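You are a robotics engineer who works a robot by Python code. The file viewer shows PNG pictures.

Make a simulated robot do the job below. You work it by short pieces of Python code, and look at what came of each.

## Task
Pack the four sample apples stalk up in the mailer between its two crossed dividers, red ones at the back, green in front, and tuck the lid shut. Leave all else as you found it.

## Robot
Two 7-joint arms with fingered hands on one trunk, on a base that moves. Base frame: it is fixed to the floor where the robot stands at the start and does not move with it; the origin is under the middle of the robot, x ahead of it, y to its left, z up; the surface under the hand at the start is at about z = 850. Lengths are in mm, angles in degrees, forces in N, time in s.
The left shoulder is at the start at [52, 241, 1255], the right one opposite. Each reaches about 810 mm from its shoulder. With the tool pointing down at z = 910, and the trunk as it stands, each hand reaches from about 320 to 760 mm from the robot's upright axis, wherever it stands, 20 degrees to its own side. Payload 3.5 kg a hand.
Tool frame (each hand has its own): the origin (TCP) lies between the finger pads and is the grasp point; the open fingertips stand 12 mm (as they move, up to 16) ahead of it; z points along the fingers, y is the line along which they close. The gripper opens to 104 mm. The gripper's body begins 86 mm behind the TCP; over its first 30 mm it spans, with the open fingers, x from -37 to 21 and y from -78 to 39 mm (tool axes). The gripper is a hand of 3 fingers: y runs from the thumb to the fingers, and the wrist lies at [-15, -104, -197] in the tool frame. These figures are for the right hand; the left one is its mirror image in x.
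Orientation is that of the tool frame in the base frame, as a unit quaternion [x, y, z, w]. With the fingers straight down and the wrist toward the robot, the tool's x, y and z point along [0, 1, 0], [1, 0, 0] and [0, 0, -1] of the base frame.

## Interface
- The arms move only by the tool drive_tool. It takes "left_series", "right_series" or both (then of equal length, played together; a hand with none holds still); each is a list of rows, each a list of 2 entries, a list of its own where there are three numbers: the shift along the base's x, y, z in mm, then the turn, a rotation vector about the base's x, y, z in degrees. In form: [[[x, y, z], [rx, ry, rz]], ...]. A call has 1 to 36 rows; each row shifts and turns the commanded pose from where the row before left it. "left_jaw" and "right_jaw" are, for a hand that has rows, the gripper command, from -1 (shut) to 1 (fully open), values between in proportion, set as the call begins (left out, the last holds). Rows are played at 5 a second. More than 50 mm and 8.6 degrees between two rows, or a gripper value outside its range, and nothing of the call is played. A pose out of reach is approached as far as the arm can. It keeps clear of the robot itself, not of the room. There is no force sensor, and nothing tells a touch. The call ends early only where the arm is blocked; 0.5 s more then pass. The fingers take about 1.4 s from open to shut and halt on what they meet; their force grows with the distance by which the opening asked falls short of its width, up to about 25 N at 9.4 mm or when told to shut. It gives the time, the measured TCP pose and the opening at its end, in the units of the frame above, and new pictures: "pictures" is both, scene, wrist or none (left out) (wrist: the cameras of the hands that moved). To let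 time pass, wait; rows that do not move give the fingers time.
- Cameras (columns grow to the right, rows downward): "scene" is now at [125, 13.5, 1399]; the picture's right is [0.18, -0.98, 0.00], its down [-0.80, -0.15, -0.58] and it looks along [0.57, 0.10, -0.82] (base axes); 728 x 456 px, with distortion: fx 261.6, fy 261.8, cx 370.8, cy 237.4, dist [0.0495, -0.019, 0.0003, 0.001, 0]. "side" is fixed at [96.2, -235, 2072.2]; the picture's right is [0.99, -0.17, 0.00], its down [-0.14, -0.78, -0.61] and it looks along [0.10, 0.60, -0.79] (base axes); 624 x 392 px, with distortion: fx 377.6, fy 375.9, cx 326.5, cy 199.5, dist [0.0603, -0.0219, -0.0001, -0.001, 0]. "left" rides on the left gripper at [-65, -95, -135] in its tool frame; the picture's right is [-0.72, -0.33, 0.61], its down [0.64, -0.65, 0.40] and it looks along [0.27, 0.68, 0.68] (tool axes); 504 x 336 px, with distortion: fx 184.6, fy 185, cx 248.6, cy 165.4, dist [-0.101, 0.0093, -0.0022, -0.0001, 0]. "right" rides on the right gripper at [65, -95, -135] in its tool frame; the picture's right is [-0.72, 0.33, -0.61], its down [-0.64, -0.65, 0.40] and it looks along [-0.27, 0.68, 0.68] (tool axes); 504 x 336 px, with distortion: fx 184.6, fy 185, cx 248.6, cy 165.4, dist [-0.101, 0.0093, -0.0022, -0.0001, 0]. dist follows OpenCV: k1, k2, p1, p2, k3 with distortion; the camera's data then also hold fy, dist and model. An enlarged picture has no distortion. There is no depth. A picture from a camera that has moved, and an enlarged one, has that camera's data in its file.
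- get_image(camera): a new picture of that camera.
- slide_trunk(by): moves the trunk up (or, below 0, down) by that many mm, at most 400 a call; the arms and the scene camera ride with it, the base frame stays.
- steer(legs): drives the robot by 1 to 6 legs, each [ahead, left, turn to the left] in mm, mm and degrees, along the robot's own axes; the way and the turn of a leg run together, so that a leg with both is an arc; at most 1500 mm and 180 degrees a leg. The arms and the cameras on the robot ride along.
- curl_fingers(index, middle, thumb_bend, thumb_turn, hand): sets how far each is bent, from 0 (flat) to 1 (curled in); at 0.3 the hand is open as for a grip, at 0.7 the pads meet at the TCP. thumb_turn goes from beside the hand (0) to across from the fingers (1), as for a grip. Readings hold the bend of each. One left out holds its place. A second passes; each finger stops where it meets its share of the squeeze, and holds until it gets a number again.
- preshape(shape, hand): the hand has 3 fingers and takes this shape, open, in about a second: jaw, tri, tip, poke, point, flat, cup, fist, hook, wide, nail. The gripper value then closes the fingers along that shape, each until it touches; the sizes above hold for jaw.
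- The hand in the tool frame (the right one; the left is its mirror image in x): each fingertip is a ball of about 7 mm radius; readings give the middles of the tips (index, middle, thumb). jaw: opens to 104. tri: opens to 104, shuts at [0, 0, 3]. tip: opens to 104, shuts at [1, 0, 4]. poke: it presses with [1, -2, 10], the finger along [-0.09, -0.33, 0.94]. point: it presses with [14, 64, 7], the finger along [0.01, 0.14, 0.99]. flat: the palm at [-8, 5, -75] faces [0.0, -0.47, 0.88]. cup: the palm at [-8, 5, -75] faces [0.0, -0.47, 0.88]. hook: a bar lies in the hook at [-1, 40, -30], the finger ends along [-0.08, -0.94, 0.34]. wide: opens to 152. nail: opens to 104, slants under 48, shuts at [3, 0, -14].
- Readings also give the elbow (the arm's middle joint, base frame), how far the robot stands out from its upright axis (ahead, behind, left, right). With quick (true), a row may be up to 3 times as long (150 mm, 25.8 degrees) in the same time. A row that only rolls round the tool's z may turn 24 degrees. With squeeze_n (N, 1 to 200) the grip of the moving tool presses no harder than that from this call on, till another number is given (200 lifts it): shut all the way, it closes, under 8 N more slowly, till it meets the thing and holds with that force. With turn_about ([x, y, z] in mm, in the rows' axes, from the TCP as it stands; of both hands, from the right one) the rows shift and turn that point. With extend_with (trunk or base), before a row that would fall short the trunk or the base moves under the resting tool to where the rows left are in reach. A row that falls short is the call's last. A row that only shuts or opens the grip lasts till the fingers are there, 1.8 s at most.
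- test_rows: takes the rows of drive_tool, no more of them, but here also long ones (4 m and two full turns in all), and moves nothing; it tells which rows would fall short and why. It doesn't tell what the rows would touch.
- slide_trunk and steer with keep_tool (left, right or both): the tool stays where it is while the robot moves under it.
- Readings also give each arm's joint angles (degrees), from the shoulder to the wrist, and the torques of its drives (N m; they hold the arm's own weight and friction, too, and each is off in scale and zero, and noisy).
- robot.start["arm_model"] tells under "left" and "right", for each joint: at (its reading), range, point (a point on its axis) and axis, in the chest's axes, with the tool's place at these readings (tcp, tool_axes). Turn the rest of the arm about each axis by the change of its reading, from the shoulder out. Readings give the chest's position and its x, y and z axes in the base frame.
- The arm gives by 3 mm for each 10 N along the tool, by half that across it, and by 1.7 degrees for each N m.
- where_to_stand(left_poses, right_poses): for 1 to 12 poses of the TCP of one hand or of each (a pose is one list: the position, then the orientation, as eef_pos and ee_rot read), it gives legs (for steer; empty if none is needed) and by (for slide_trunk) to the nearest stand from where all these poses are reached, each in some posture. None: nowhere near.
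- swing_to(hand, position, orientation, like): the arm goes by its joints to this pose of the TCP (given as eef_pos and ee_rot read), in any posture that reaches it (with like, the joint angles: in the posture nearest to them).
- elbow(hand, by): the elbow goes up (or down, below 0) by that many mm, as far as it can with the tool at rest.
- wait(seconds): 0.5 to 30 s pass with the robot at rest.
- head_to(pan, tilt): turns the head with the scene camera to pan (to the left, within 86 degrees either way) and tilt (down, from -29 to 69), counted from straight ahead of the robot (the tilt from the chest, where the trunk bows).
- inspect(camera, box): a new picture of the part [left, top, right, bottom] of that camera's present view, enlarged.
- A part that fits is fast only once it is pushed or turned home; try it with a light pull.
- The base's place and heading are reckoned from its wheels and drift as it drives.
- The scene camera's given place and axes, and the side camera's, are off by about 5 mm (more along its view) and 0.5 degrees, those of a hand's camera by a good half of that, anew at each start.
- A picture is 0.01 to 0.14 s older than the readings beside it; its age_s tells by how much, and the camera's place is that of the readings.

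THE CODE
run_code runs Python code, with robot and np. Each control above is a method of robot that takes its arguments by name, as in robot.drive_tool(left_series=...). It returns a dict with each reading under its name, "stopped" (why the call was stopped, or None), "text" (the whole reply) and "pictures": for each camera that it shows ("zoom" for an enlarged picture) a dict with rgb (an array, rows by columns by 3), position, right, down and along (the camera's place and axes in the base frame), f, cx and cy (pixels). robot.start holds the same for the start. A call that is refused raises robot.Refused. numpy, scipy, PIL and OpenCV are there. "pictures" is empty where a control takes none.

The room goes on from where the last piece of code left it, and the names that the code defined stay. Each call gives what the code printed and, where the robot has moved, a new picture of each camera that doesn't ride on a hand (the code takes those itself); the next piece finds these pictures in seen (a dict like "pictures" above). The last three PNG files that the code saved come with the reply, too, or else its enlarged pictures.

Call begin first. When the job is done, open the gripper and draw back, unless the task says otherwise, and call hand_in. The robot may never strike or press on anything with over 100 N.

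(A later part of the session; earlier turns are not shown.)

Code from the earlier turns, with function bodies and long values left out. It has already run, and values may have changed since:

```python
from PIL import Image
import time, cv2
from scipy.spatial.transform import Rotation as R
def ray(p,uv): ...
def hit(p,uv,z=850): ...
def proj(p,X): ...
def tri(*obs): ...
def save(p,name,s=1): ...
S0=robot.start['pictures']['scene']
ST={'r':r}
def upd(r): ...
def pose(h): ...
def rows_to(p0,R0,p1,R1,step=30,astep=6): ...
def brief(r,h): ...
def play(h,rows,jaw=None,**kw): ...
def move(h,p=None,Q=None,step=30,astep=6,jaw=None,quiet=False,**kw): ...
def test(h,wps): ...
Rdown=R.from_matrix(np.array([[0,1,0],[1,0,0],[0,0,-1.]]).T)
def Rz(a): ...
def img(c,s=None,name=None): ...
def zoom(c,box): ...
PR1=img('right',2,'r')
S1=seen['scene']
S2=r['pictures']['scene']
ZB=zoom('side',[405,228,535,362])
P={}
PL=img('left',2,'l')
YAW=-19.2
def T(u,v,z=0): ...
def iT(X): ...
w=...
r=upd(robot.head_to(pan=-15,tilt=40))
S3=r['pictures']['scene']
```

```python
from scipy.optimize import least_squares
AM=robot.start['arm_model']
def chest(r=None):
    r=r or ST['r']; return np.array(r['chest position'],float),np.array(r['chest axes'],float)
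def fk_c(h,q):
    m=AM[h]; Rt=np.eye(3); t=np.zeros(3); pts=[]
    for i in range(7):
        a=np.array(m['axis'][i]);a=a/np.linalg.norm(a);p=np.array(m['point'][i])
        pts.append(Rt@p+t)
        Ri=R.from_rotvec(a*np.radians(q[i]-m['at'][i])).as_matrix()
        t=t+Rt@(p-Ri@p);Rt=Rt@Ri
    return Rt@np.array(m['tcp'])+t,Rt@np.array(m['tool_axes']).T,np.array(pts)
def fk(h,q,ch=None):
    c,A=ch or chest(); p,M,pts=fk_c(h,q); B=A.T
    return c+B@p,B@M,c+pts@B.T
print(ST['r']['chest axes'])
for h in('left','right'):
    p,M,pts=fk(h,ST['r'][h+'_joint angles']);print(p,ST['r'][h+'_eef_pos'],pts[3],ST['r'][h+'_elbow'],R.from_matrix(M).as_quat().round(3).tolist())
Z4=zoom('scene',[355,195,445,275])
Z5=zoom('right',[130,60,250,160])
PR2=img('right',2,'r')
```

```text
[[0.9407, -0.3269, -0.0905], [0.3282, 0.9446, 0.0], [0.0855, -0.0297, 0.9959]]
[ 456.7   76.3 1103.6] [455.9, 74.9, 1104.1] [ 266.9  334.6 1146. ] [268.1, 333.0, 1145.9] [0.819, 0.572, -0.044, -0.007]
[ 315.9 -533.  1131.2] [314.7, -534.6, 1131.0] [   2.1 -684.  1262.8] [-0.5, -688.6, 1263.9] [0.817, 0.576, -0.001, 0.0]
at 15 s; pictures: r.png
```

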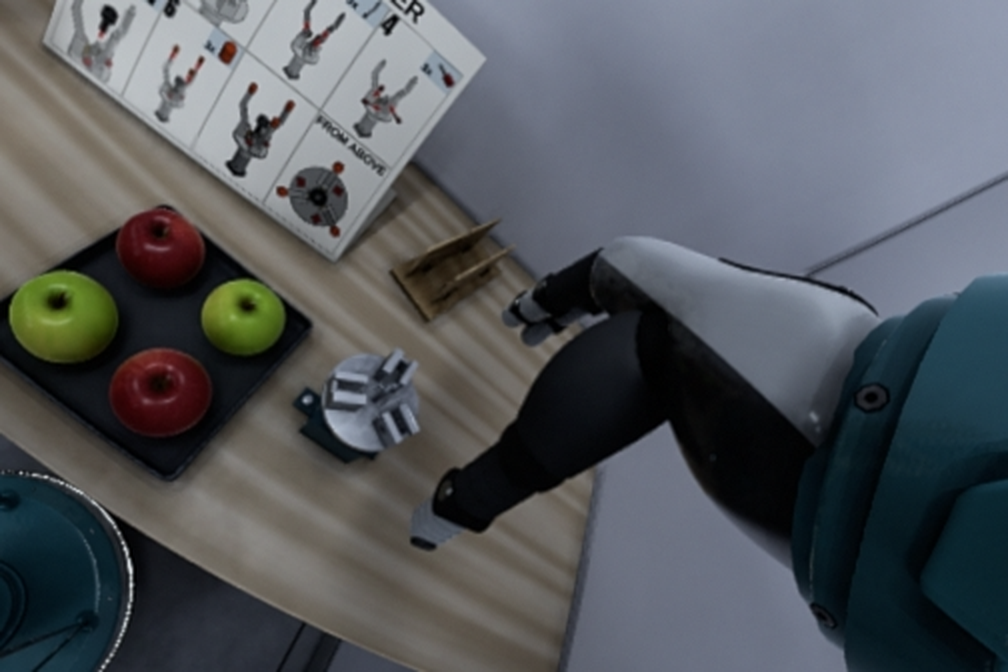

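```python
def ik(h,p,Q,q0=None,ch=None,margin=3,tries=1):
    rg=np.array(AM[h]['range']);lo=rg[:,0]+margin;hi=rg[:,1]-margin
    q0=np.clip(np.array(q0 if q0 is not None else ST['r'][h+'_joint angles'],float),lo+.01,hi-.01)
    Mq=Q.as_matrix();best=None
    for t in range(tries):
        qs=q0 if t==0 else np.clip(q0+np.random.randn(7)*40,lo+.01,hi-.01)
        def f(q):
            a,M,_=fk(h,q,ch)
            return np.concatenate([a-p,R.from_matrix(M@Mq.T).as_rotvec(degrees=True)*3,(q-q0)*0.003])
        s=least_squares(f,qs,bounds=(lo,hi),max_nfev=60)
        e=np.linalg.norm(s.fun[:6])
        if best is None or e<best[0]-0.05: best=(e,s.x)
        if e<0.3: break
    return best
def RT(yaw=0,pitch=0,roll=0):
    # table-frame: start fingers down, y ahead; yaw about z; then pitch (fingers forward +), roll (fingers to left +)
    return Rz(YAW)*R.from_euler('x',roll,degrees=True)*R.from_euler('y',-pitch,degrees=True)*Rz(yaw)*Rdown
CAMO={'right':np.array([65,-95,-135.]),'left':np.array([-65,-95,-135.])}
CAMA={'right':np.array([-0.27,.68,.68]),'left':np.array([0.27,.68,.68])}
def camof(h,p,Q): return iT(p+Q.apply(CAMO[h])),iT(Q.apply(CAMA[h]))
for (u,v,z,yaw,pitch) in [(720,-540,1030,60,30),(700,-560,1030,45,20),(680,-560,1020,45,0),(740,-560,1030,70,40),(780,-360,1030,90,45),(780,-360,915,90,45),(780,-360,915,90,60)]:
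    p=T(u,v,z);Q=RT(yaw,pitch)
    e,q=ik('right',p,Q,tries=3)
    pts=fk('right',q)[2]
    print((u,v,z,yaw,pitch),round(e,1),q,'elbow',iT(pts[3]),'wrist',iT(pts[5]),'cam',*camof('right',p,Q))
print(iT(hit(S3,(381,263))),iT(hit(S3,(410,263))),iT(hit(PR2,(214,161))),iT(hit(PR2,(195,136))))
print('vise top',iT(tri((S3,(441,291)),(PR2,(184,200)))[0]))
```

```text
(720, -540, 1030, 60, 30) 6.1 [ 109.    48.9 -144.    52.3 -161.   -42.5 -127.1] elbow [ 336.5 -575.7 1281.9] wrist [ 586.1 -642.4 1174.1] cam [ 562.6 -589.8 1095. ] [ 0.8  0.5 -0.3]
(700, -560, 1030, 45, 20) 22.7 [ 110.    53.1 -144.    55.6 -161.   -38.5 -113.4] elbow [ 320.1 -590.6 1281.3] wrist [ 566.3 -659.8 1167.5] cam [ 547.5 -581.2 1118.2] [ 0.9  0.3 -0.4]
(680, -560, 1020, 45, 0) 85.3 [ 123.    58.4 -144.    88.6 -102.9   17.5 -169. ] elbow [ 289.4 -607.7 1314. ] wrist [ 533.5 -552.2 1188.8] cam [ 566.9 -581.2 1155. ] [ 0.7  0.3 -0.7]
(740, -560, 1030, 70, 40) 0.0 [ 100.7   46.  -137.7   38.2 -161.   -51.8 -139.9] elbow [ 350.3 -563.2 1254.6] wrist [ 596.7 -663.3 1167.2] cam [ 581.5 -627.  1073.3] [ 0.8  0.5 -0.2]
(780, -360, 1030, 90, 45) 0.0 [ 108.4   28.8 -142.7   55.2 -161.   -31.5 -147.2] elbow [ 396.7 -489.4 1294. ] wrist [ 651.2 -464.5 1180.1] cam [ 638.6 -455.  1079.5] [ 0.7  0.7 -0.3]
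(780, -360, 915, 90, 45) 0.0 [  87.5   24.3 -132.1   37.2 -161.   -34.5 -156.2] elbow [ 404.3 -464.4 1197.1] wrist [ 651.2 -464.4 1065.1] cam [ 638.6 -455.   964.5] [ 0.7  0.7 -0.3]
(780, -360, 915, 90, 60) 23.0 [  83.7   28.  -121.5   40.9 -161.   -29.8 -169. ] elbow [ 395.1 -479.4 1183.9] wrist [ 639.6 -465.8 1048.2] cam [ 630.6 -455.   926.2] [ 0.7  0.7 -0.1]
[ 741.  -316.4  850. ] [ 718.6 -401.1  850. ] [ 718.  -400.7  850. ] [ 743.1 -314.3  850. ]
vise top [ 510.9 -375.9  977.8]
at 15 s; pictures: none, as the robot has not moved
```

```python
CAMR={'right':(np.array([-0.72,0.33,-0.61]),np.array([-0.64,-0.65,0.40])),'left':(np.array([-0.72,-0.33,0.61]),np.array([0.64,-0.65,0.40]))}
def vcam(h,p,Q):
    return dict(position=p+Q.apply(CAMO[h]),right=Q.apply(CAMR[h][0]),down=Q.apply(CAMR[h][1]),along=Q.apply(CAMA[h]),f=184.6,cx=248.6,cy=165.4,fy=185,dist=np.array([-0.101,0.0093,-0.0022,-0.0001,0]))
HP=np.array([(200,275),(255,200),(245,155),(300,115),(430,150),(504,130),(504,336),(425,336),(400,290),(335,215),(240,275)],np.float32)
def free(h,c,X):
    X=np.atleast_2d(X)
    if ((X-c['position'])@c['along']<20).any(): return False
    d=X-c['position']; 
    if (np.degrees(np.arccos((d@c['along'])/np.linalg.norm(d,axis=1)))>62).any(): return False
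    uv=proj(c,X)
    for a in uv:
        if not(10<a[0]<494 and 10<a[1]<326): return False
        b=(a[0],a[1]) if h=='right' else (497-a[0],a[1])
        if cv2.pointPolygonTest(HP,(float(b[0]),float(b[1])),True)>-5: return False
    return True
rackpts=np.array([T(*a) for a in [(740,-400,860),(740,-400,930),(900,-440,860),(900,-440,930),(750,-345,930),(910,-390,930),(820,-420,930)]])
rg=np.array(AM['right']['range']);q0=np.array(ST['r']['right_joint angles'])
res=[]
t0=time.time()
rng=np.random.default_rng(0)
while time.time()-t0<20:
    q=np.clip(q0+rng.normal(size=7)*[25,25,30,40,45,45,50],rg[:,0]+6,rg[:,1]-6)
    p,M,pts=fk('right',q);Q=R.from_matrix(M)
    pt=iT(p);w=iT(pts[5]);el=iT(pts[3])
    if pt[2]<960 or pt[1]<-700 or pt[1]>-520 or pt[0]<600 or w[1]<-720 or el[1]<-710 or w[2]<1080 or el[2]<1100: continue
    c=vcam('right',p,Q)
    if not free('right',c,rackpts): continue
    d=iT(c['position'])-np.array([820,-410,890]);n=np.linalg.norm(d)
    sc=(d@np.array([-0.27,-0.96,0]))/n/n*1000
    res.append((sc,pt,Q,q,iT(c['position'])))
res.sort(key=lambda a:-a[0])
for a in res[:8]: print(round(a[0],2),a[1],a[3],a[4],iT(a[2].apply([0,0,1])).round(2).tolist())
```

```text
1.85 [ 668.8 -633.7  965.5] [  62.8   57.9  -52.5   48.5  -91.7   59.2 -112.1] [ 643.4 -659.5 1139.2] [0.35, 0.7, -0.62]
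1.56 [ 620.2 -536.7 1000.4] [ 73.7  77.3 -80.5  93.8 -90.9  47.4 -34.8] [ 583.  -618.4 1153.3] [0.7, 0.59, -0.4]
1.3 [ 640.7 -602.6 1064.7] [  77.6   75.2  -74.5   71.   -70.4   51.9 -109.5] [ 592.7 -650.4 1228.7] [0.38, 0.79, -0.48]
1.24 [ 641.5 -618.3 1019.9] [  90.    68.1  -89.3   78.5 -109.3   54.7 -146.7] [ 572.5 -531.4 1158.2] [-0.03, 0.02, -1.0]
1.2 [ 681.2 -609.3 1070.8] [  79.    75.3  -78.7   81.1 -102.3   32.8 -101.9] [ 587.9 -587.9 1220.1] [0.5, 0.55, -0.67]
1.16 [ 620.5 -543.9 1055.4] [ 101.9   74.3 -100.7   89.   -88.    60.1  -67.5] [ 609.5 -578.  1229.2] [0.4, 0.68, -0.62]
1.13 [ 699.8 -591.3 1050.4] [  72.8   59.8  -59.2   74.2 -120.2   55.3 -160.4] [ 594.9 -509.5 1167.8] [0.13, -0.06, -0.99]
1.12 [ 631.7 -600.1 1077.7] [  90.1   87.8 -101.5   94.6 -110.7    1.8 -124.6] [ 483.7 -567.2 1169.8] [0.56, 0.42, -0.71]
at 15 s; pictures: none, as the robot has not moved
```

```python
Qv=res[0][2]
t=test('right',[(T(640,-600,1100),Qv),(T(668,-630,985),Qv)])
if 'every row is in reach' in t['text']:
    r=move('right',T(640,-600,1100),Qv)
    r=move('right',T(668,-630,985),Qv)
    print(iT(r['right_elbow']),r['right_joint angles'])
    PR3=img('right',2,'r')
    uv=proj(PR3,rackpts);print(uv)
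```

```text
every row is in reach
right fingertips at the last pose, as now bent (base frame): [[438.0, -860.0, 952.0], [424.0, -856.0, 942.0], [420.0, -766.0, 1020.0]]
right t 18.7 pos [409.9, -778.1, 1100.0] rot [0.898, -0.047, 0.297, -0.322] w 103.5 stop None
right t 20.1 pos [422.7, -813.0, 986.7] rot [0.9, -0.045, 0.295, -0.317] w 103.5 stop None
[ 279.  -616.2 1204.8] [72.2, 62.5, -70.9, 53.8, -82.7, 55.1, -108.3]
[[143.  263.1]
 [110.8 276.4]
 [111.2 186.5]
 [ 77.7 182.9]
 [ 89.2 292.6]
 [ 60.5 199.4]
 [ 91.8 226.7]]
at 20 s; pictures: scene, side, r.png
```

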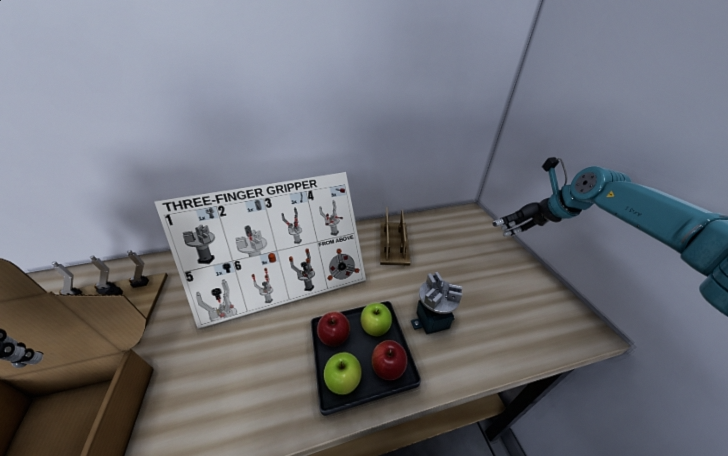

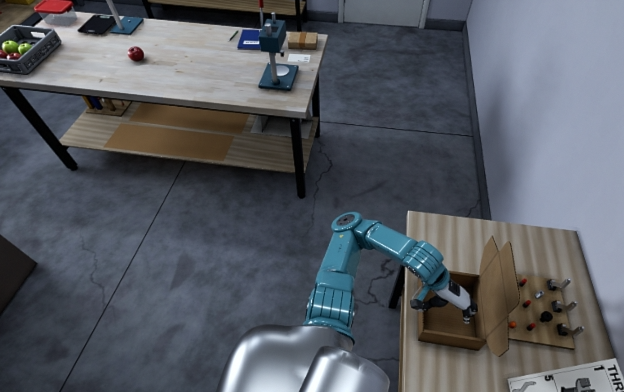

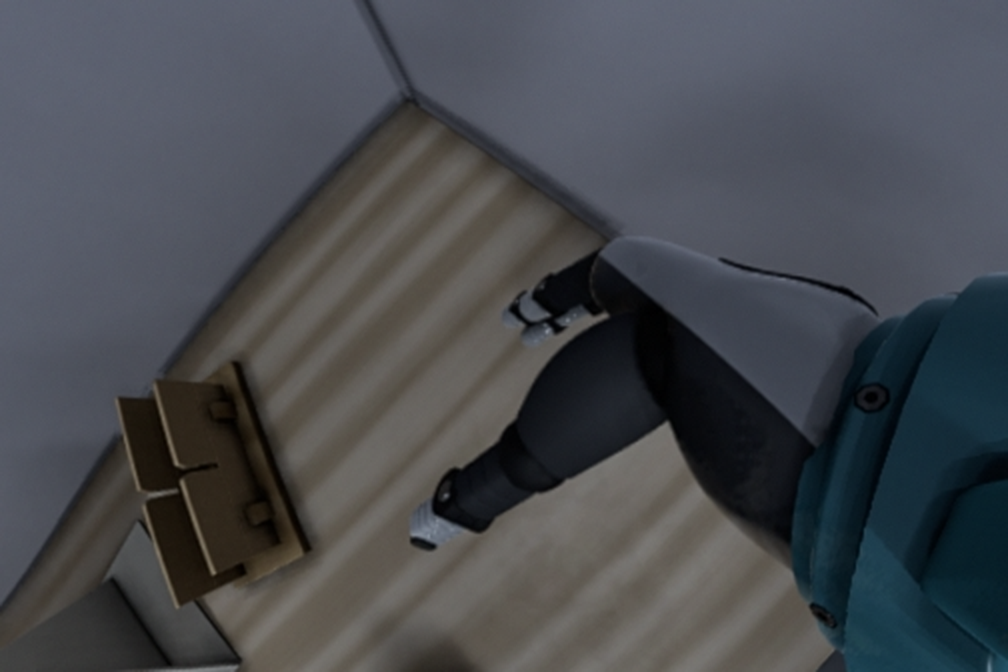

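```python
def enh(p,name,s=2,g=0.7,gain=1.0):
    a=p['rgb'].astype(float)/255
    a=np.clip(a/np.percentile(a,99.5)*gain,0,1)**g
    save((a*255).astype(np.uint8),name,s)
Z6=zoom('right',[30,170,190,310]);enh(Z6,'z6',2)
Z7=zoom('right',[50,210,134,266]);enh(Z7,'z7',2)
Z8=zoom('scene',[350,195,445,271]);enh(Z8,'z8',1.5)
```

```text
at 20 s; pictures: z6.png, z7.png, z8.png
```

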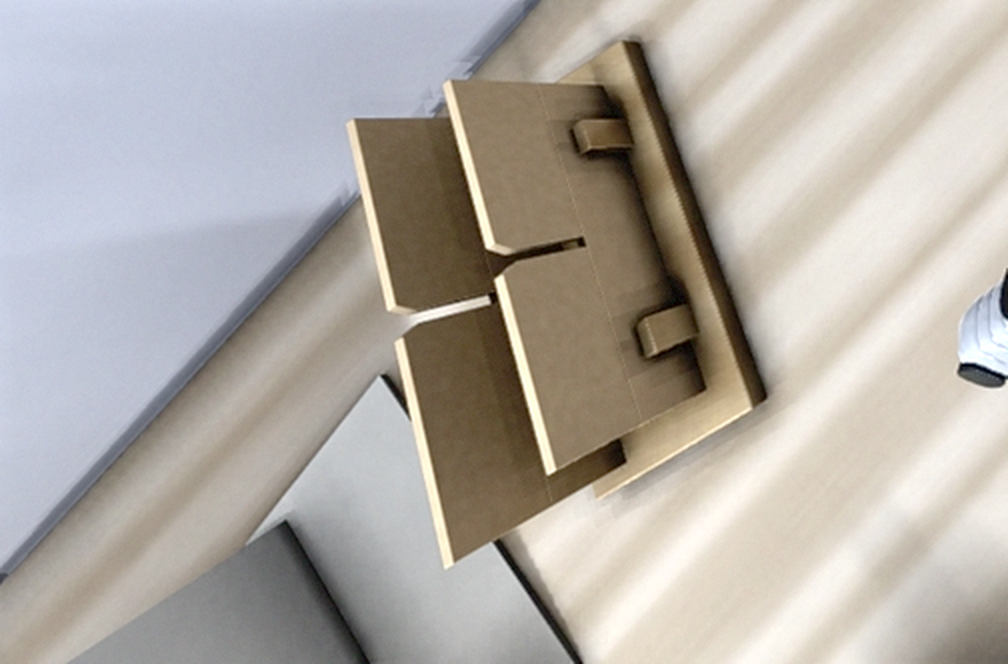

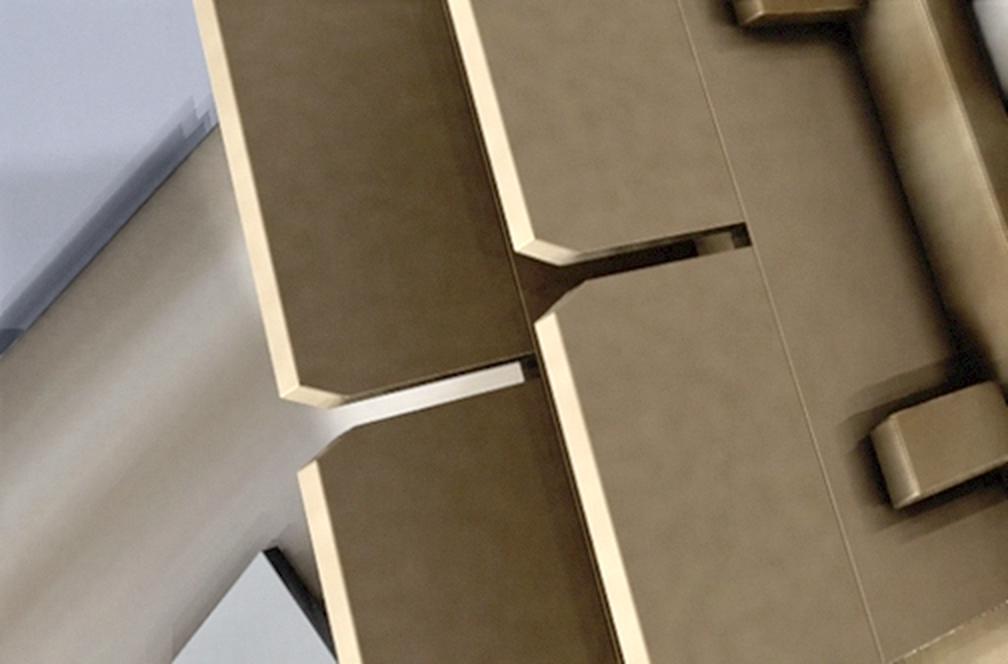

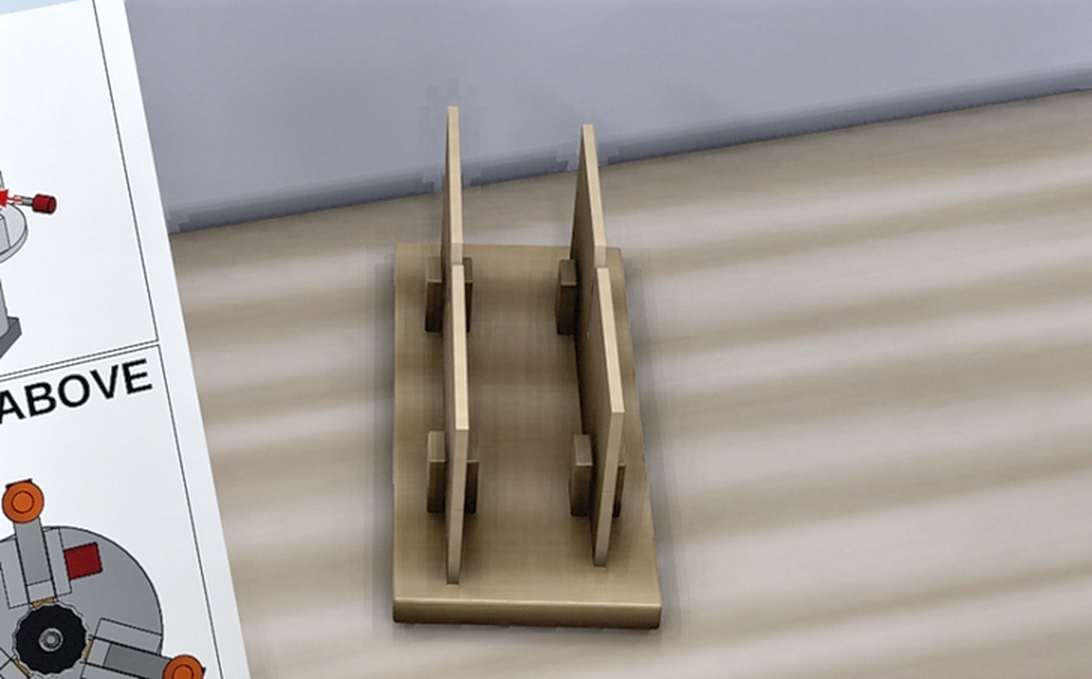

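```python
def pp(p,s): return lambda x,y:(p,((x+.5)/s-.5,(y+.5)/s-.5))
a=pp(Z6,2);b=pp(Z8,1.5)
pts=dict(D1ft=[a(351,121),b(453,107)],D1nt=[a(449,566),b(462,429)],D1sf=[a(392,308),b(456,244)],D1sn=[a(400,341),b(458,266)],D1nb=[a(625,463),b(458,583)],
D2ft=[a(447,82),b(587,125)],D2nt=[a(551,472),b(617,412)],D2sf=[a(490,248),b(599,247)],D2sn=[a(500,278),b(603,269)],D2nb=[a(706,391),b(606,565)],
Rnr=[a(752,407),b(661,605)],Rnrb=[a(767,398),b(660,628)],Rfr=[a(621,42),b(621,248)],Rnl=[a(593,485),b(393,600)])
for k,o in pts.items():
    P[k],e=tri(*o);print(k,iT(P[k]),e)
for a_,b_ in [('D1nt','D1ft'),('D2nt','D2ft'),('D1sn','D1sf'),('D2sn','D2sf'),('D1nt','D1nb'),('D2nt','D2nb'),('D1nt','D1sn'),('D1sf','D1ft'),('D2nt','D2sn'),('D2sf','D2ft'),('Rnr','Rfr'),('Rnr','Rnl')]:
    d=iT(P[b_]-P[a_]);print(a_,b_,d,round(np.linalg.norm(d),1),round(np.degrees(np.arctan2(d[1],d[0])),1))
def hitpl(o,X0,n):
    oo,v=ray(*o); return oo+v*((X0-oo)@n)/(v@n)
d=P['D2ft']-P['D2nt'];d[2]=0;d/=np.linalg.norm(d);n=np.cross(d,[0,0,1])
c=pp(Z7,2)
for nm,o in dict(sb1=c(745,222),sb2=c(751,246),ch1=c(580,252),ch2=c(586,281),top1=c(532,238),top2=c(552,311)).items():
    X=hitpl(o,P['D2nt']+2*n,n);print(nm,(X-P['D2nt'])@d,X[2])
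print('thick',np.linalg.norm(hit(*b(455,429),P['D1nt'][2])-hit(*b(468.5,429),P['D1nt'][2])))
```

```text
D1ft [ 913.8 -387.3  931.8] [0.3, 0.3]
D1nt [ 737.2 -334.   932.4] [0.1, 0.1]
D1sf [ 832.  -362.3  931.7] [0.1, 0.1]
D1sn [ 818.5 -358.8  932.2] [0.2, 0.2]
D1nb [ 736.9 -335.7  863.2] [0.2, 0.2]
D2ft [ 890.2 -432.2  931.5] [0.1, 0.1]
D2nt [ 732.7 -384.6  932. ] [0.1, 0.1]
D2sf [ 817.2 -409.8  931.9] [0.1, 0.1]
D2sn [ 804.6 -406.7  931.9] [0.1, 0.1]
D2nb [ 731.6 -386.8  863.4] [0.5, 0.5]
Rnr [ 710.5 -398.6  861.7] [0.7, 0.7]
Rnrb [ 710.  -398.8  851.6] [0.2, 0.2]
Rfr [ 899.9 -455.9  862.2] [0.5, 0.5]
Rnl [ 741.3 -313.6  858.6] [1.4, 1.4]
D1nt D1ft [176.7 -53.3  -0.6] 184.5 -16.8
D2nt D2ft [157.5 -47.6  -0.6] 164.5 -16.8
D1sn D1sf [13.4 -3.5 -0.5] 13.9 -14.5
D2sn D2sf [12.6 -3.2 -0.1] 13.0 -14.0
D1nt D1nb [ -0.3  -1.7 -69.3] 69.3 -99.9
D2nt D2nb [ -1.1  -2.2 -68.7] 68.7 -117.6
D1nt D1sn [ 81.4 -24.8  -0.2] 85.1 -16.9
D1sf D1ft [ 81.9 -25.    0.1] 85.6 -17.0
D2nt D2sn [ 71.9 -22.1  -0.1] 75.2 -17.1
D2sf D2ft [ 73.  -22.4  -0.4] 76.3 -17.0
Rnr Rfr [189.4 -57.3   0.5] 197.9 -16.8
Rnr Rnl [30.8 85.  -3.1] 90.5 70.1
sb1 84.52507311939114 896.1991418859126
sb2 79.68109595229687 896.4721611336522
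ch1 85.0388629712793 925.4080515900442
ch2 79.79205956594278 925.7373426763551
top1 89.06523671546252 931.9806994464017
top2 75.99291344614011 931.9849232547165
thick 4.276537410956944
at 20 s; pictures: none, as the robot has not moved
```

```python
def unit(v): v=np.array(v,float); return v/np.linalg.norm(v)
def Ryz(y,z):
    z=unit(z);y=unit(np.array(y,float)-z*(z@np.array(y,float)));return R.from_matrix(np.stack([np.cross(y,z),y,z],1))
UP=np.array([0,0,1.])
Ld=P['D1ft']-P['D1nt']+P['D2ft']-P['D2nt'];Ld[2]=0;Ld=unit(Ld);Nd=np.cross(UP,Ld)
C1=(P['D1ft']+P['D1nt'])/2;C2=(P['D2ft']+P['D2nt'])/2
def cs(a): return np.cos(np.radians(a)),np.sin(np.radians(a))
def Qg(t): c,s=cs(t); return Ryz(Nd,-UP*c+Ld*s)
for C,nm in((C1,'D1'),(C2,'D2')):
  for t in (15,25,35,45):
    for dz in (-15,70):
        p=C-35*Ld+dz*UP
        e,q=ik('right',p,Qg(t),tries=4)
        pts=fk('right',q)[2]
        print(nm,t,dz,round(e,1),q,'elbow',iT(pts[3]),'wrist',iT(pts[5]))
w=robot.where_to_stand(right_poses=[list(C-35*Ld+dz*UP)+list(Qg(35).as_quat()) for C in (C1,C2) for dz in(-15,70)]);print(w['text'])
```

```text
D1 15 -15 27.5 [  76.2    3.1   40.9   11.3    1.7  -59.7 -102.1] elbow [ 416.3 -396.1 1181.8] wrist [ 685.1 -428.5 1110.7]
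D1 15 70 17.2 [ 87.1  12.4 -73.8  11.3 -70.4  60.7  90.1] elbow [ 424.1 -398.7 1225.1] wrist [ 700.1 -433.5 1194. ]
D1 25 -15 8.3 [  81.9   11.3 -118.1   11.3  -19.2   44.4   73.2] elbow [ 415.1 -395.  1177.1] wrist [ 682.9 -426.4 1101.6]
D1 25 70 0.0 [  92.9   18.2 -113.9   25.7  -32.5   47.    86.2] elbow [ 419.4 -430.2 1236. ] wrist [ 695.1 -430.3 1187.3]
D1 35 -15 0.0 [ 62.4  14.7 -28.6  35.7  64.  -48.7 -94.5] elbow [ 387.4 -424.3 1120.5] wrist [ 665.4 -421.5 1087.3]
D1 35 70 0.0 [  98.5   27.2 -121.9   50.   -33.7   25.4   87.8] elbow [ 405.3 -476.8 1260.1] wrist [ 665.3 -421.3 1172.4]
D1 45 -15 0.0 [  90.6   23.9 -132.3   49.9 -149.1   -9.6 -157.9] elbow [ 407.4 -463.5 1217. ] wrist [ 638.4 -413.3 1067.2]
D1 45 70 0.0 [ 107.    25.1 -143.4   62.1 -146.6   -8.5 -150.3] elbow [ 404.6 -473.1 1294. ] wrist [ 638.5 -413.3 1152.2]
D2 15 -15 32.8 [  82.8   16.9 -144.    12.  -161.   -52.  -116. ] elbow [ 407.2 -432.1 1173.3] wrist [ 667.3 -496.1 1091.9]
D2 15 70 13.4 [  92.5   15.9 -133.9   11.3   -7.6   60.9   80.9] elbow [ 420.  -423.5 1225.5] wrist [ 692.2 -481.1 1194.8]
D2 25 -15 4.2 [ 77.7  16.6 -74.4  11.3 -61.8  51.3  73. ] elbow [ 411.  -420.5 1177.2] wrist [ 674.9 -475.5 1101.8]
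D2 25 70 0.0 [ 84.9  27.5 -79.8  33.2 -67.   53.5  91.4] elbow [ 402.4 -475.2 1214.1] wrist [ 681. -478. 1187.]
D2 35 -15 0.0 [  93.1   23.4 -144.    40.9 -158.6  -26.3 -134.6] elbow [ 408.  -464.9 1225.5] wrist [ 651.2 -469.2 1086.9]
D2 35 70 0.0 [ 89.8  36.9 -99.1  53.6 -58.7  33.1  94.3] elbow [ 382.1 -519.3 1230.2] wrist [ 651.2 -469.  1172.1]
D2 45 -15 0.0 [  90.7   31.2 -130.4   53.5 -152.5  -12.  -159.4] elbow [ 392.6 -498.2 1219.3] wrist [ 624.4 -461.  1066.8]
D2 45 70 0.0 [ 107.8   32.4 -142.7   65.1 -151.   -10.9 -151.2] elbow [ 388.1 -507.5 1294.6] wrist [ 624.4 -461.  1151.8]
legs: [[75.0, 0.0, 0.0]]
by: -100.0
at 20 s; pictures: scene, side
```

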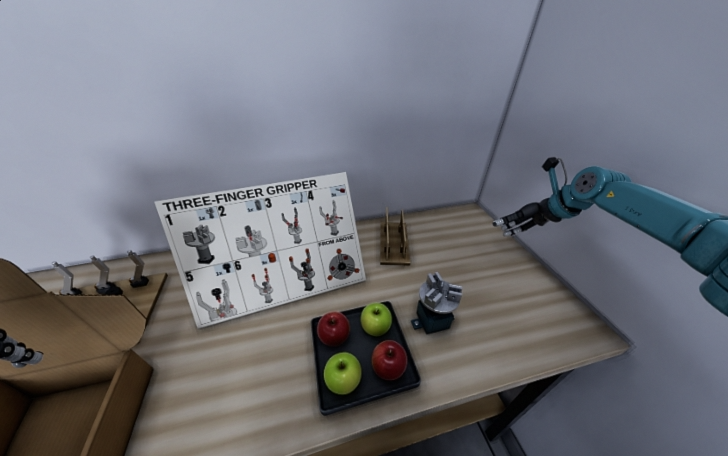

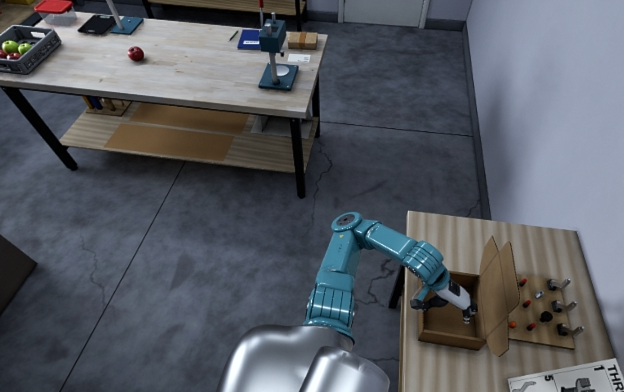

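```python
r=move('right',T(640,-560,1130))
print(r['right_joint angles'])
def jpath(h,q1,n=8,q0=None):
    q0=np.array(ST['r'][h+'_joint angles'] if q0 is None else q0)
    for s in np.linspace(0,1,n+1):
        p,M,pts=fk(h,q0+(np.array(q1)-q0)*s)
        print(round(s,2),'tcp',iT(p),'cam',iT(p+M@CAMO[h]),'wr',iT(pts[5]),'el',iT(pts[3]))
ppre=T(740,-430,1100)
for q0 in ([90,37,-99,54,-59,33,94],[93,23,-130,50,-158,-26,-134]):
    e,q=ik('right',ppre,Qg(35),q0=q0);print(e,q);jpath('right',q)
t=test('right',[(ppre,Qg(35)),(C1-35*Ld+70*UP,None),(C1-35*Ld-15*UP,None)])
```

```text
right t 21.8 pos [421.5, -738.6, 1128.8] rot [0.9, -0.047, 0.296, -0.316] w 103.5 stop None
[85.6, 71.3, -68.0, 81.8, -92.6, 71.7, -83.5]
0.00023044858792374716 [ 103.4   49.1 -102.1   70.1  -64.3   39.8  105.7]
0.0 tcp [ 640.8 -559.3 1128.5] cam [ 615.3 -583.7 1302.4] wr [ 520.8 -621.4 1306.8] el [ 247.3 -637.8 1249.4]
0.12 tcp [ 669.6 -539.  1132.1] cam [ 637.5 -599.8 1295.7] wr [ 535.9 -606.8 1298.1] el [ 261.2 -631.3 1250.4]
0.25 tcp [ 694.1 -524.  1133.5] cam [ 648.6 -614.6 1279.1] wr [ 550.  -591.7 1290.7] el [ 274.6 -624.2 1252.4]
0.38 tcp [ 713.3 -512.4 1131.3] cam [ 648.9 -622.5 1254.7] wr [ 563.1 -576.1 1284.4] el [ 287.6 -616.4 1255.4]
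0.5 tcp [ 726.8 -501.6 1125.7] cam [ 640.1 -618.9 1226.6] wr [ 575.1 -560.4 1279.2] el [ 300.  -608.1 1259.5]
0.62 tcp [ 734.9 -489.2 1117.7] cam [ 625.1 -601.7 1200.1] wr [ 586.1 -544.9 1275.3] el [ 311.7 -599.3 1264.4]
0.75 tcp [ 738.5 -473.6 1109.3] cam [ 608.4 -571.1 1180.1] wr [ 596.1 -529.6 1272.4] el [ 322.8 -590.  1270.3]
0.88 tcp [ 739.5 -453.7 1102.6] cam [ 594.5 -530.  1170.5] wr [ 605.1 -514.8 1270.8] el [ 333.1 -580.3 1276.9]
1.0 tcp [ 740. -430. 1100.] cam [ 587.4 -483.2 1173.3] wr [ 613.3 -500.7 1270.3] el [ 342.5 -570.2 1284.3]
38.695999932299344 [ 121.6   44.7 -144.    76.7 -161.   -17.3 -138.9]
0.0 tcp [ 640.8 -559.3 1128.5] cam [ 615.3 -583.7 1302.4] wr [ 520.8 -621.4 1306.8] el [ 247.3 -637.8 1249.4]
0.12 tcp [ 679.1 -555.4 1117.3] cam [ 628.9 -546.5 1287.3] wr [ 540.1 -596.3 1287.7] el [ 264.4 -629.7 1253. ]
0.25 tcp [ 712.7 -546.  1113.7] cam [ 634.8 -508.2 1268.5] wr [ 555.7 -572.3 1270.8] el [ 280.3 -621.  1259. ]
0.38 tcp [ 740.4 -530.  1115.4] cam [ 633.3 -473.6 1245.2] wr [ 567.8 -550.8 1256.1] el [ 294.8 -611.6 1267.5]
0.5 tcp [ 760.7 -507.5 1119.1] cam [ 625.8 -447.7 1217.6] wr [ 576.7 -533.  1243.7] el [ 307.6 -601.8 1278.1]
0.62 tcp [ 772.  -481.  1120.9] cam [ 614.5 -434.7 1188.1] wr [ 582.9 -520.  1233.8] el [ 318.5 -591.8 1290.8]
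0.75 tcp [ 773.2 -454.7 1117.4] cam [ 602.  -437.  1160.4] wr [ 587.  -512.4 1227.1] el [ 327.2 -581.6 1305.3]
0.88 tcp [ 763.7 -434.4 1106.9] cam [ 590.4 -454.7 1139.1] wr [ 589.1 -510.8 1224.1] el [ 333.8 -571.3 1321.5]
1.0 tcp [ 744.2 -426.4 1090.3] cam [ 581.4 -485.7 1128.5] wr [ 589.7 -515.1 1225.6] el [ 337.9 -560.9 1339. ]
right hand would fall short: row 1, 2, 3 (row 1: joint 7 at its end (1 is at the shoulder); short by 67.0 mm and 68.0 degrees; another posture of the arm reaches the last pose; with extend_with the robot looks for a place from which the rows are in reach)
right fingertips at the last pose, as now bent (base frame): [[663.0, -544.0, 911.0], [675.0, -551.0, 920.0], [598.0, -641.0, 915.0]]
at 22 s; pictures: scene, side
```

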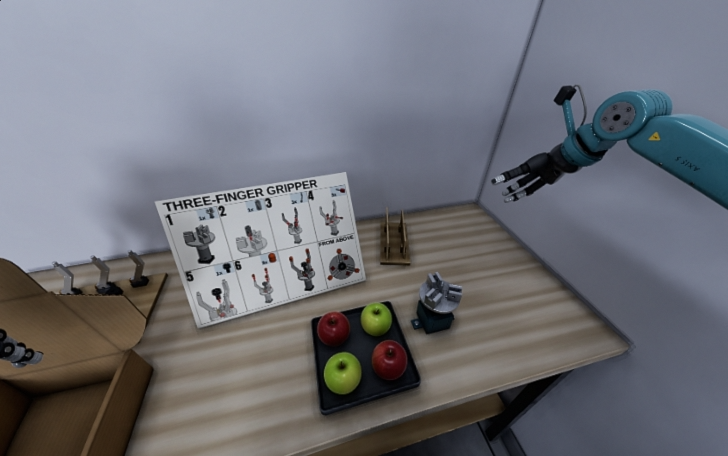

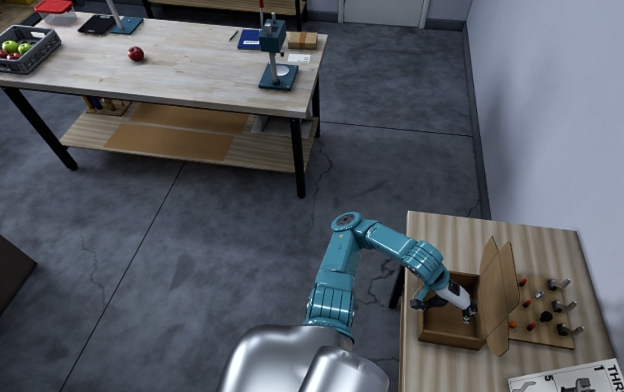

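```python
def swing(h,p,Q,like=None):
    a=dict(hand=h,position=[float(x) for x in p],orientation=[float(x) for x in Q.as_quat()])
    if like is not None: a['like']=[float(x) for x in like]
    r=upd(robot.swing_to(**a)); brief(r,h); print('  q',r[h+'_joint angles'],'elbow',iT(r[h+'_elbow'])); return r
def jawv(w): return float(np.clip(w/52-1,-1,1))
def grip(h,w,n=1,**kw):
    r=play(h,[[[0,0,0],[0,0,0]]]*n,jawv(w),**kw); print('grip',h,r[h+'_gripper_width'],r[h+'_fingertips'],r[h+'_bend']); return r
r=swing('right',ppre,Qg(35),[103,49,-102,70,-64,40,106])
grip('right',30)
G1=C1-35*Ld-15*UP
t=test('right',[(G1+60*UP,Qg(35)),(G1,None)])
if 'every row is in reach' in t['text']:
    r=move('right',G1+60*UP,Qg(35),step=20)
    print(r['right_joint angles'],iT(r['right_elbow']))
    PR4=img('right',2,'r')
    Z9=zoom('scene',[330,165,490,285]);enh(Z9,'z9',1.5)
```

```text
right t 25.7 pos [557.8, -650.1, 1099.9] rot [0.296, 0.907, -0.093, 0.286] w 103.5 stop None
  q [103.4, 49.6, -99.9, 70.7, -66.3, 41.3, 107.3] elbow [ 341.9 -572.5 1276.2]
grip right 29.1 [[6.5, 22.0, 3.4], [-11.2, 21.8, 3.6], [0.3, -24.3, 3.3]] [0.59, 0.59, 0.58, 1.0]
every row is in reach
right fingertips at the last pose, as now bent (base frame): [[643.0, -571.0, 910.0], [655.0, -580.0, 920.0], [620.0, -611.0, 915.0]]
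right t 29.6 pos [632.5, -591.4, 977.1] rot [0.296, 0.907, -0.092, 0.286] w 29.5 stop None
[87.3, 29.7, -96.8, 49.0, -64.2, 31.5, 99.1] [ 401.3 -488.2 1205.5]
at 30 s; pictures: scene, side, r.png, z9.png
```

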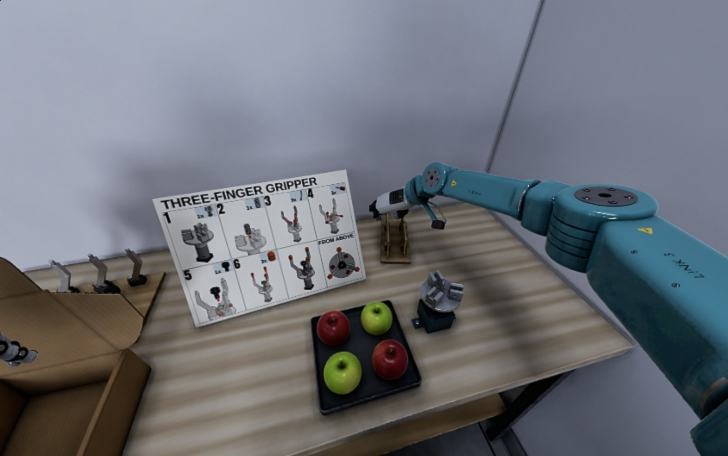

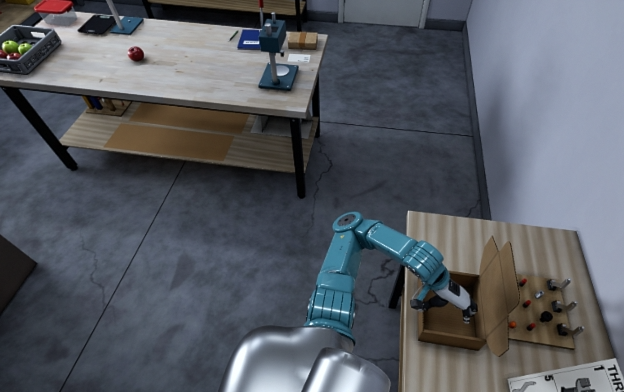

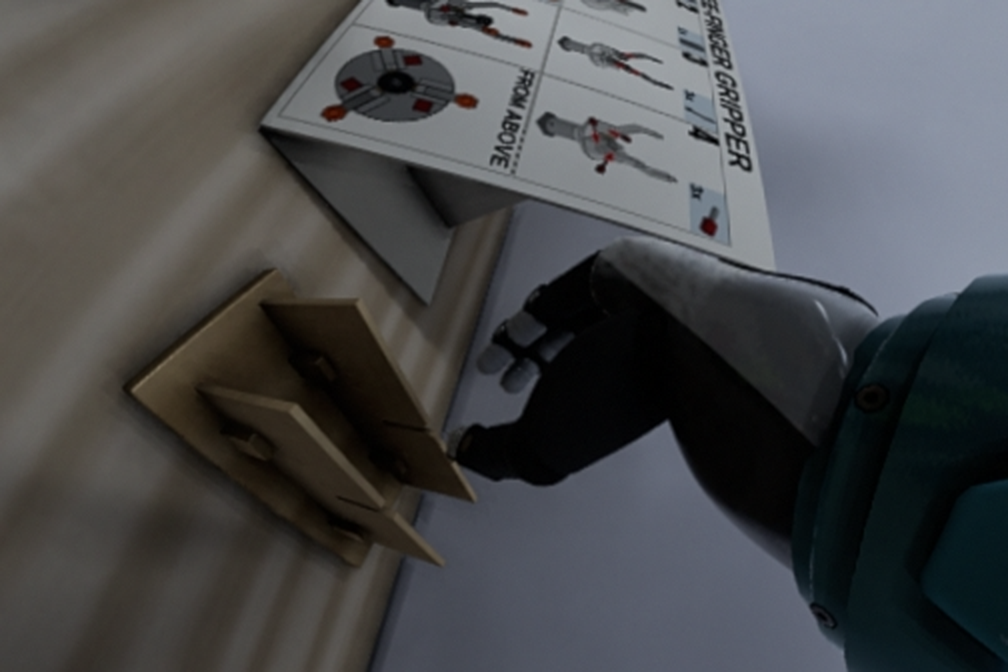

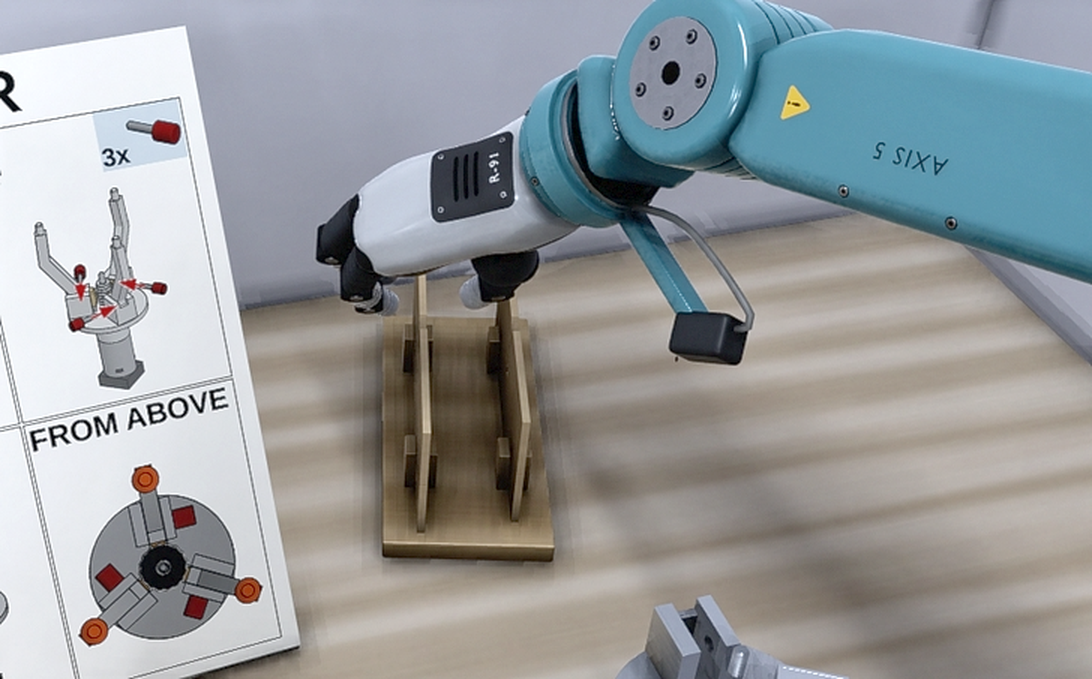

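```python
from PIL import ImageDraw
def tips(h):
    p,Q=pose(h); return p+Q.apply(np.array(ST['r'][h+'_fingertips']))
def ov(p,name,pts=(),lines=(),s=2,g=0.7,circ=(),gain=1.0):
    a=p['rgb'].astype(float)/255
    a=np.clip(a/np.percentile(a,99.5)*gain,0,1)**g
    im=Image.fromarray((a*255).astype(np.uint8));im=im.resize((int(im.width*s),int(im.height*s)),Image.LANCZOS)
    d=ImageDraw.Draw(im)
    f=lambda X:(proj(p,X)+.5)*s-.5
    for X in pts:
        x,y=f(X)[0];d.line([x-5,y,x+5,y],fill=(255,0,0));d.line([x,y-5,x,y+5],fill=(255,0,0))
    for X,rr in circ:
        x,y=f(X)[0];q=rr*p['f']*s/((X-p['position'])@p['along']);d.ellipse([x-q,y-q,x+q,y+q],outline=(0,255,255))
    for ln in lines:
        ln=np.array(ln,float)
        for i in range(len(ln)-1):
            uv=f(np.linspace(ln[i],ln[i+1],12));d.line([tuple(a) for a in uv],fill=(0,255,0))
    im.save(name+'.png')
Z10=zoom('right',[60,120,300,290])
keys=['D1ft','D1nt','D1sf','D1sn','D1nb','D2ft','D2nt','D2sf','D2sn','D2nb']
ov(Z10,'a',[P[k] for k in keys],circ=[(t,7) for t in tips('right')])
Z11=zoom('scene',[355,185,445,270])
ov(Z11,'b',[P[k] for k in keys],circ=[(t,7) for t in tips('right')],s=1.5)
```

```text
at 30 s; pictures: a.png, b.png
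```

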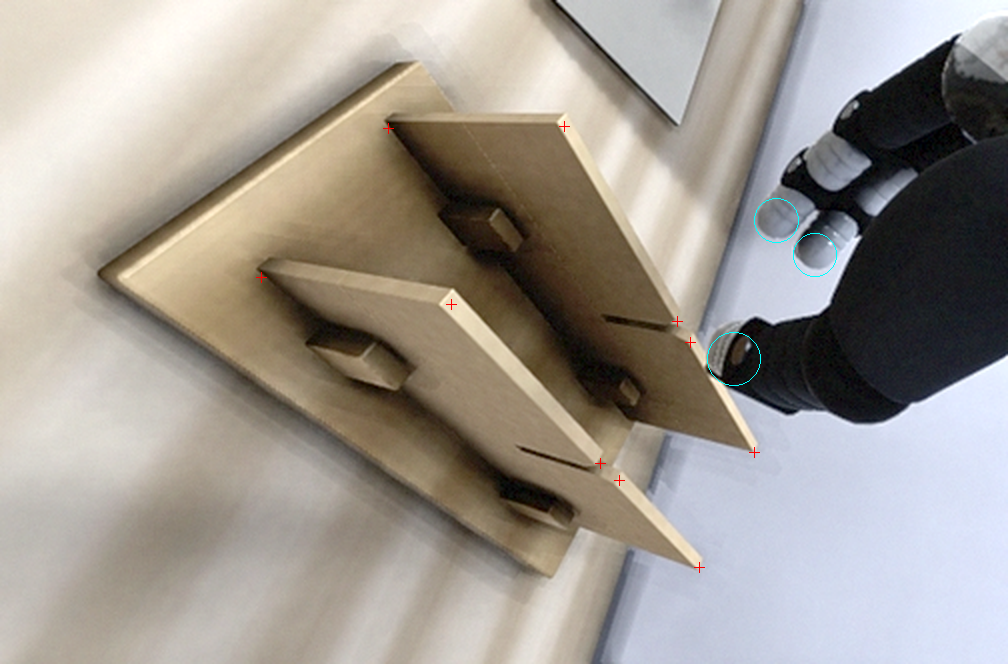

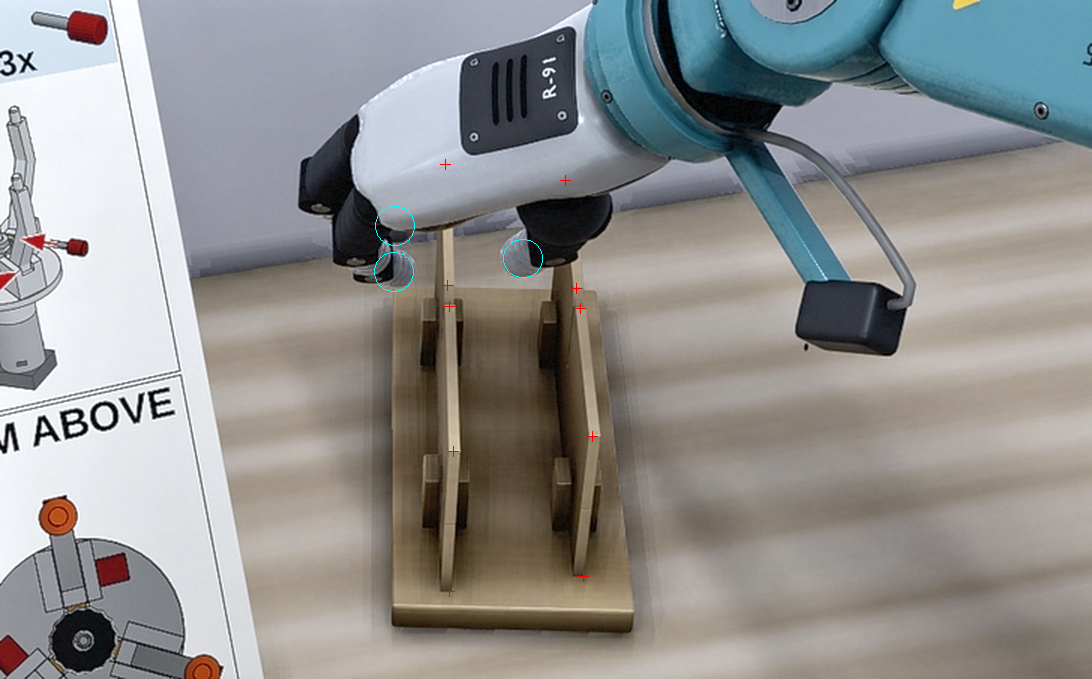

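```python
grip('right',22)
G1=C1-35*Ld-17*UP+0.7*Nd
r=move('right',G1+20*UP,Qg(35),step=12)
r=move('right',G1,Qg(35),step=8)
print(pose('right')[0]-G1)
Z10=zoom('right',[120,110,330,270])
ov(Z10,'a',[P[k] for k in keys],circ=[(t,7) for t in tips('right')])
Z11=zoom('scene',[355,195,445,270])
ov(Z11,'b',[P[k] for k in keys],circ=[(t,7) for t in tips('right')],s=1.5)
```

```text
grip right 22.2 [[6.2, 15.9, 3.5], [-11.3, 18.5, 2.8], [-0.1, -16.0, 2.0]] [0.64, 0.61, 0.62, 1.0]
right t 31.7 pos [632.3, -590.5, 935.8] rot [0.296, 0.907, -0.092, 0.286] w 20.9 stop None
right t 32.7 pos [633.4, -590.2, 913.6] rot [0.293, 0.908, -0.096, 0.285] w 20.9 stop None
[ 0.3  0.7 -1.5]
at 33 s; pictures: scene, side, a.png, b.png
```

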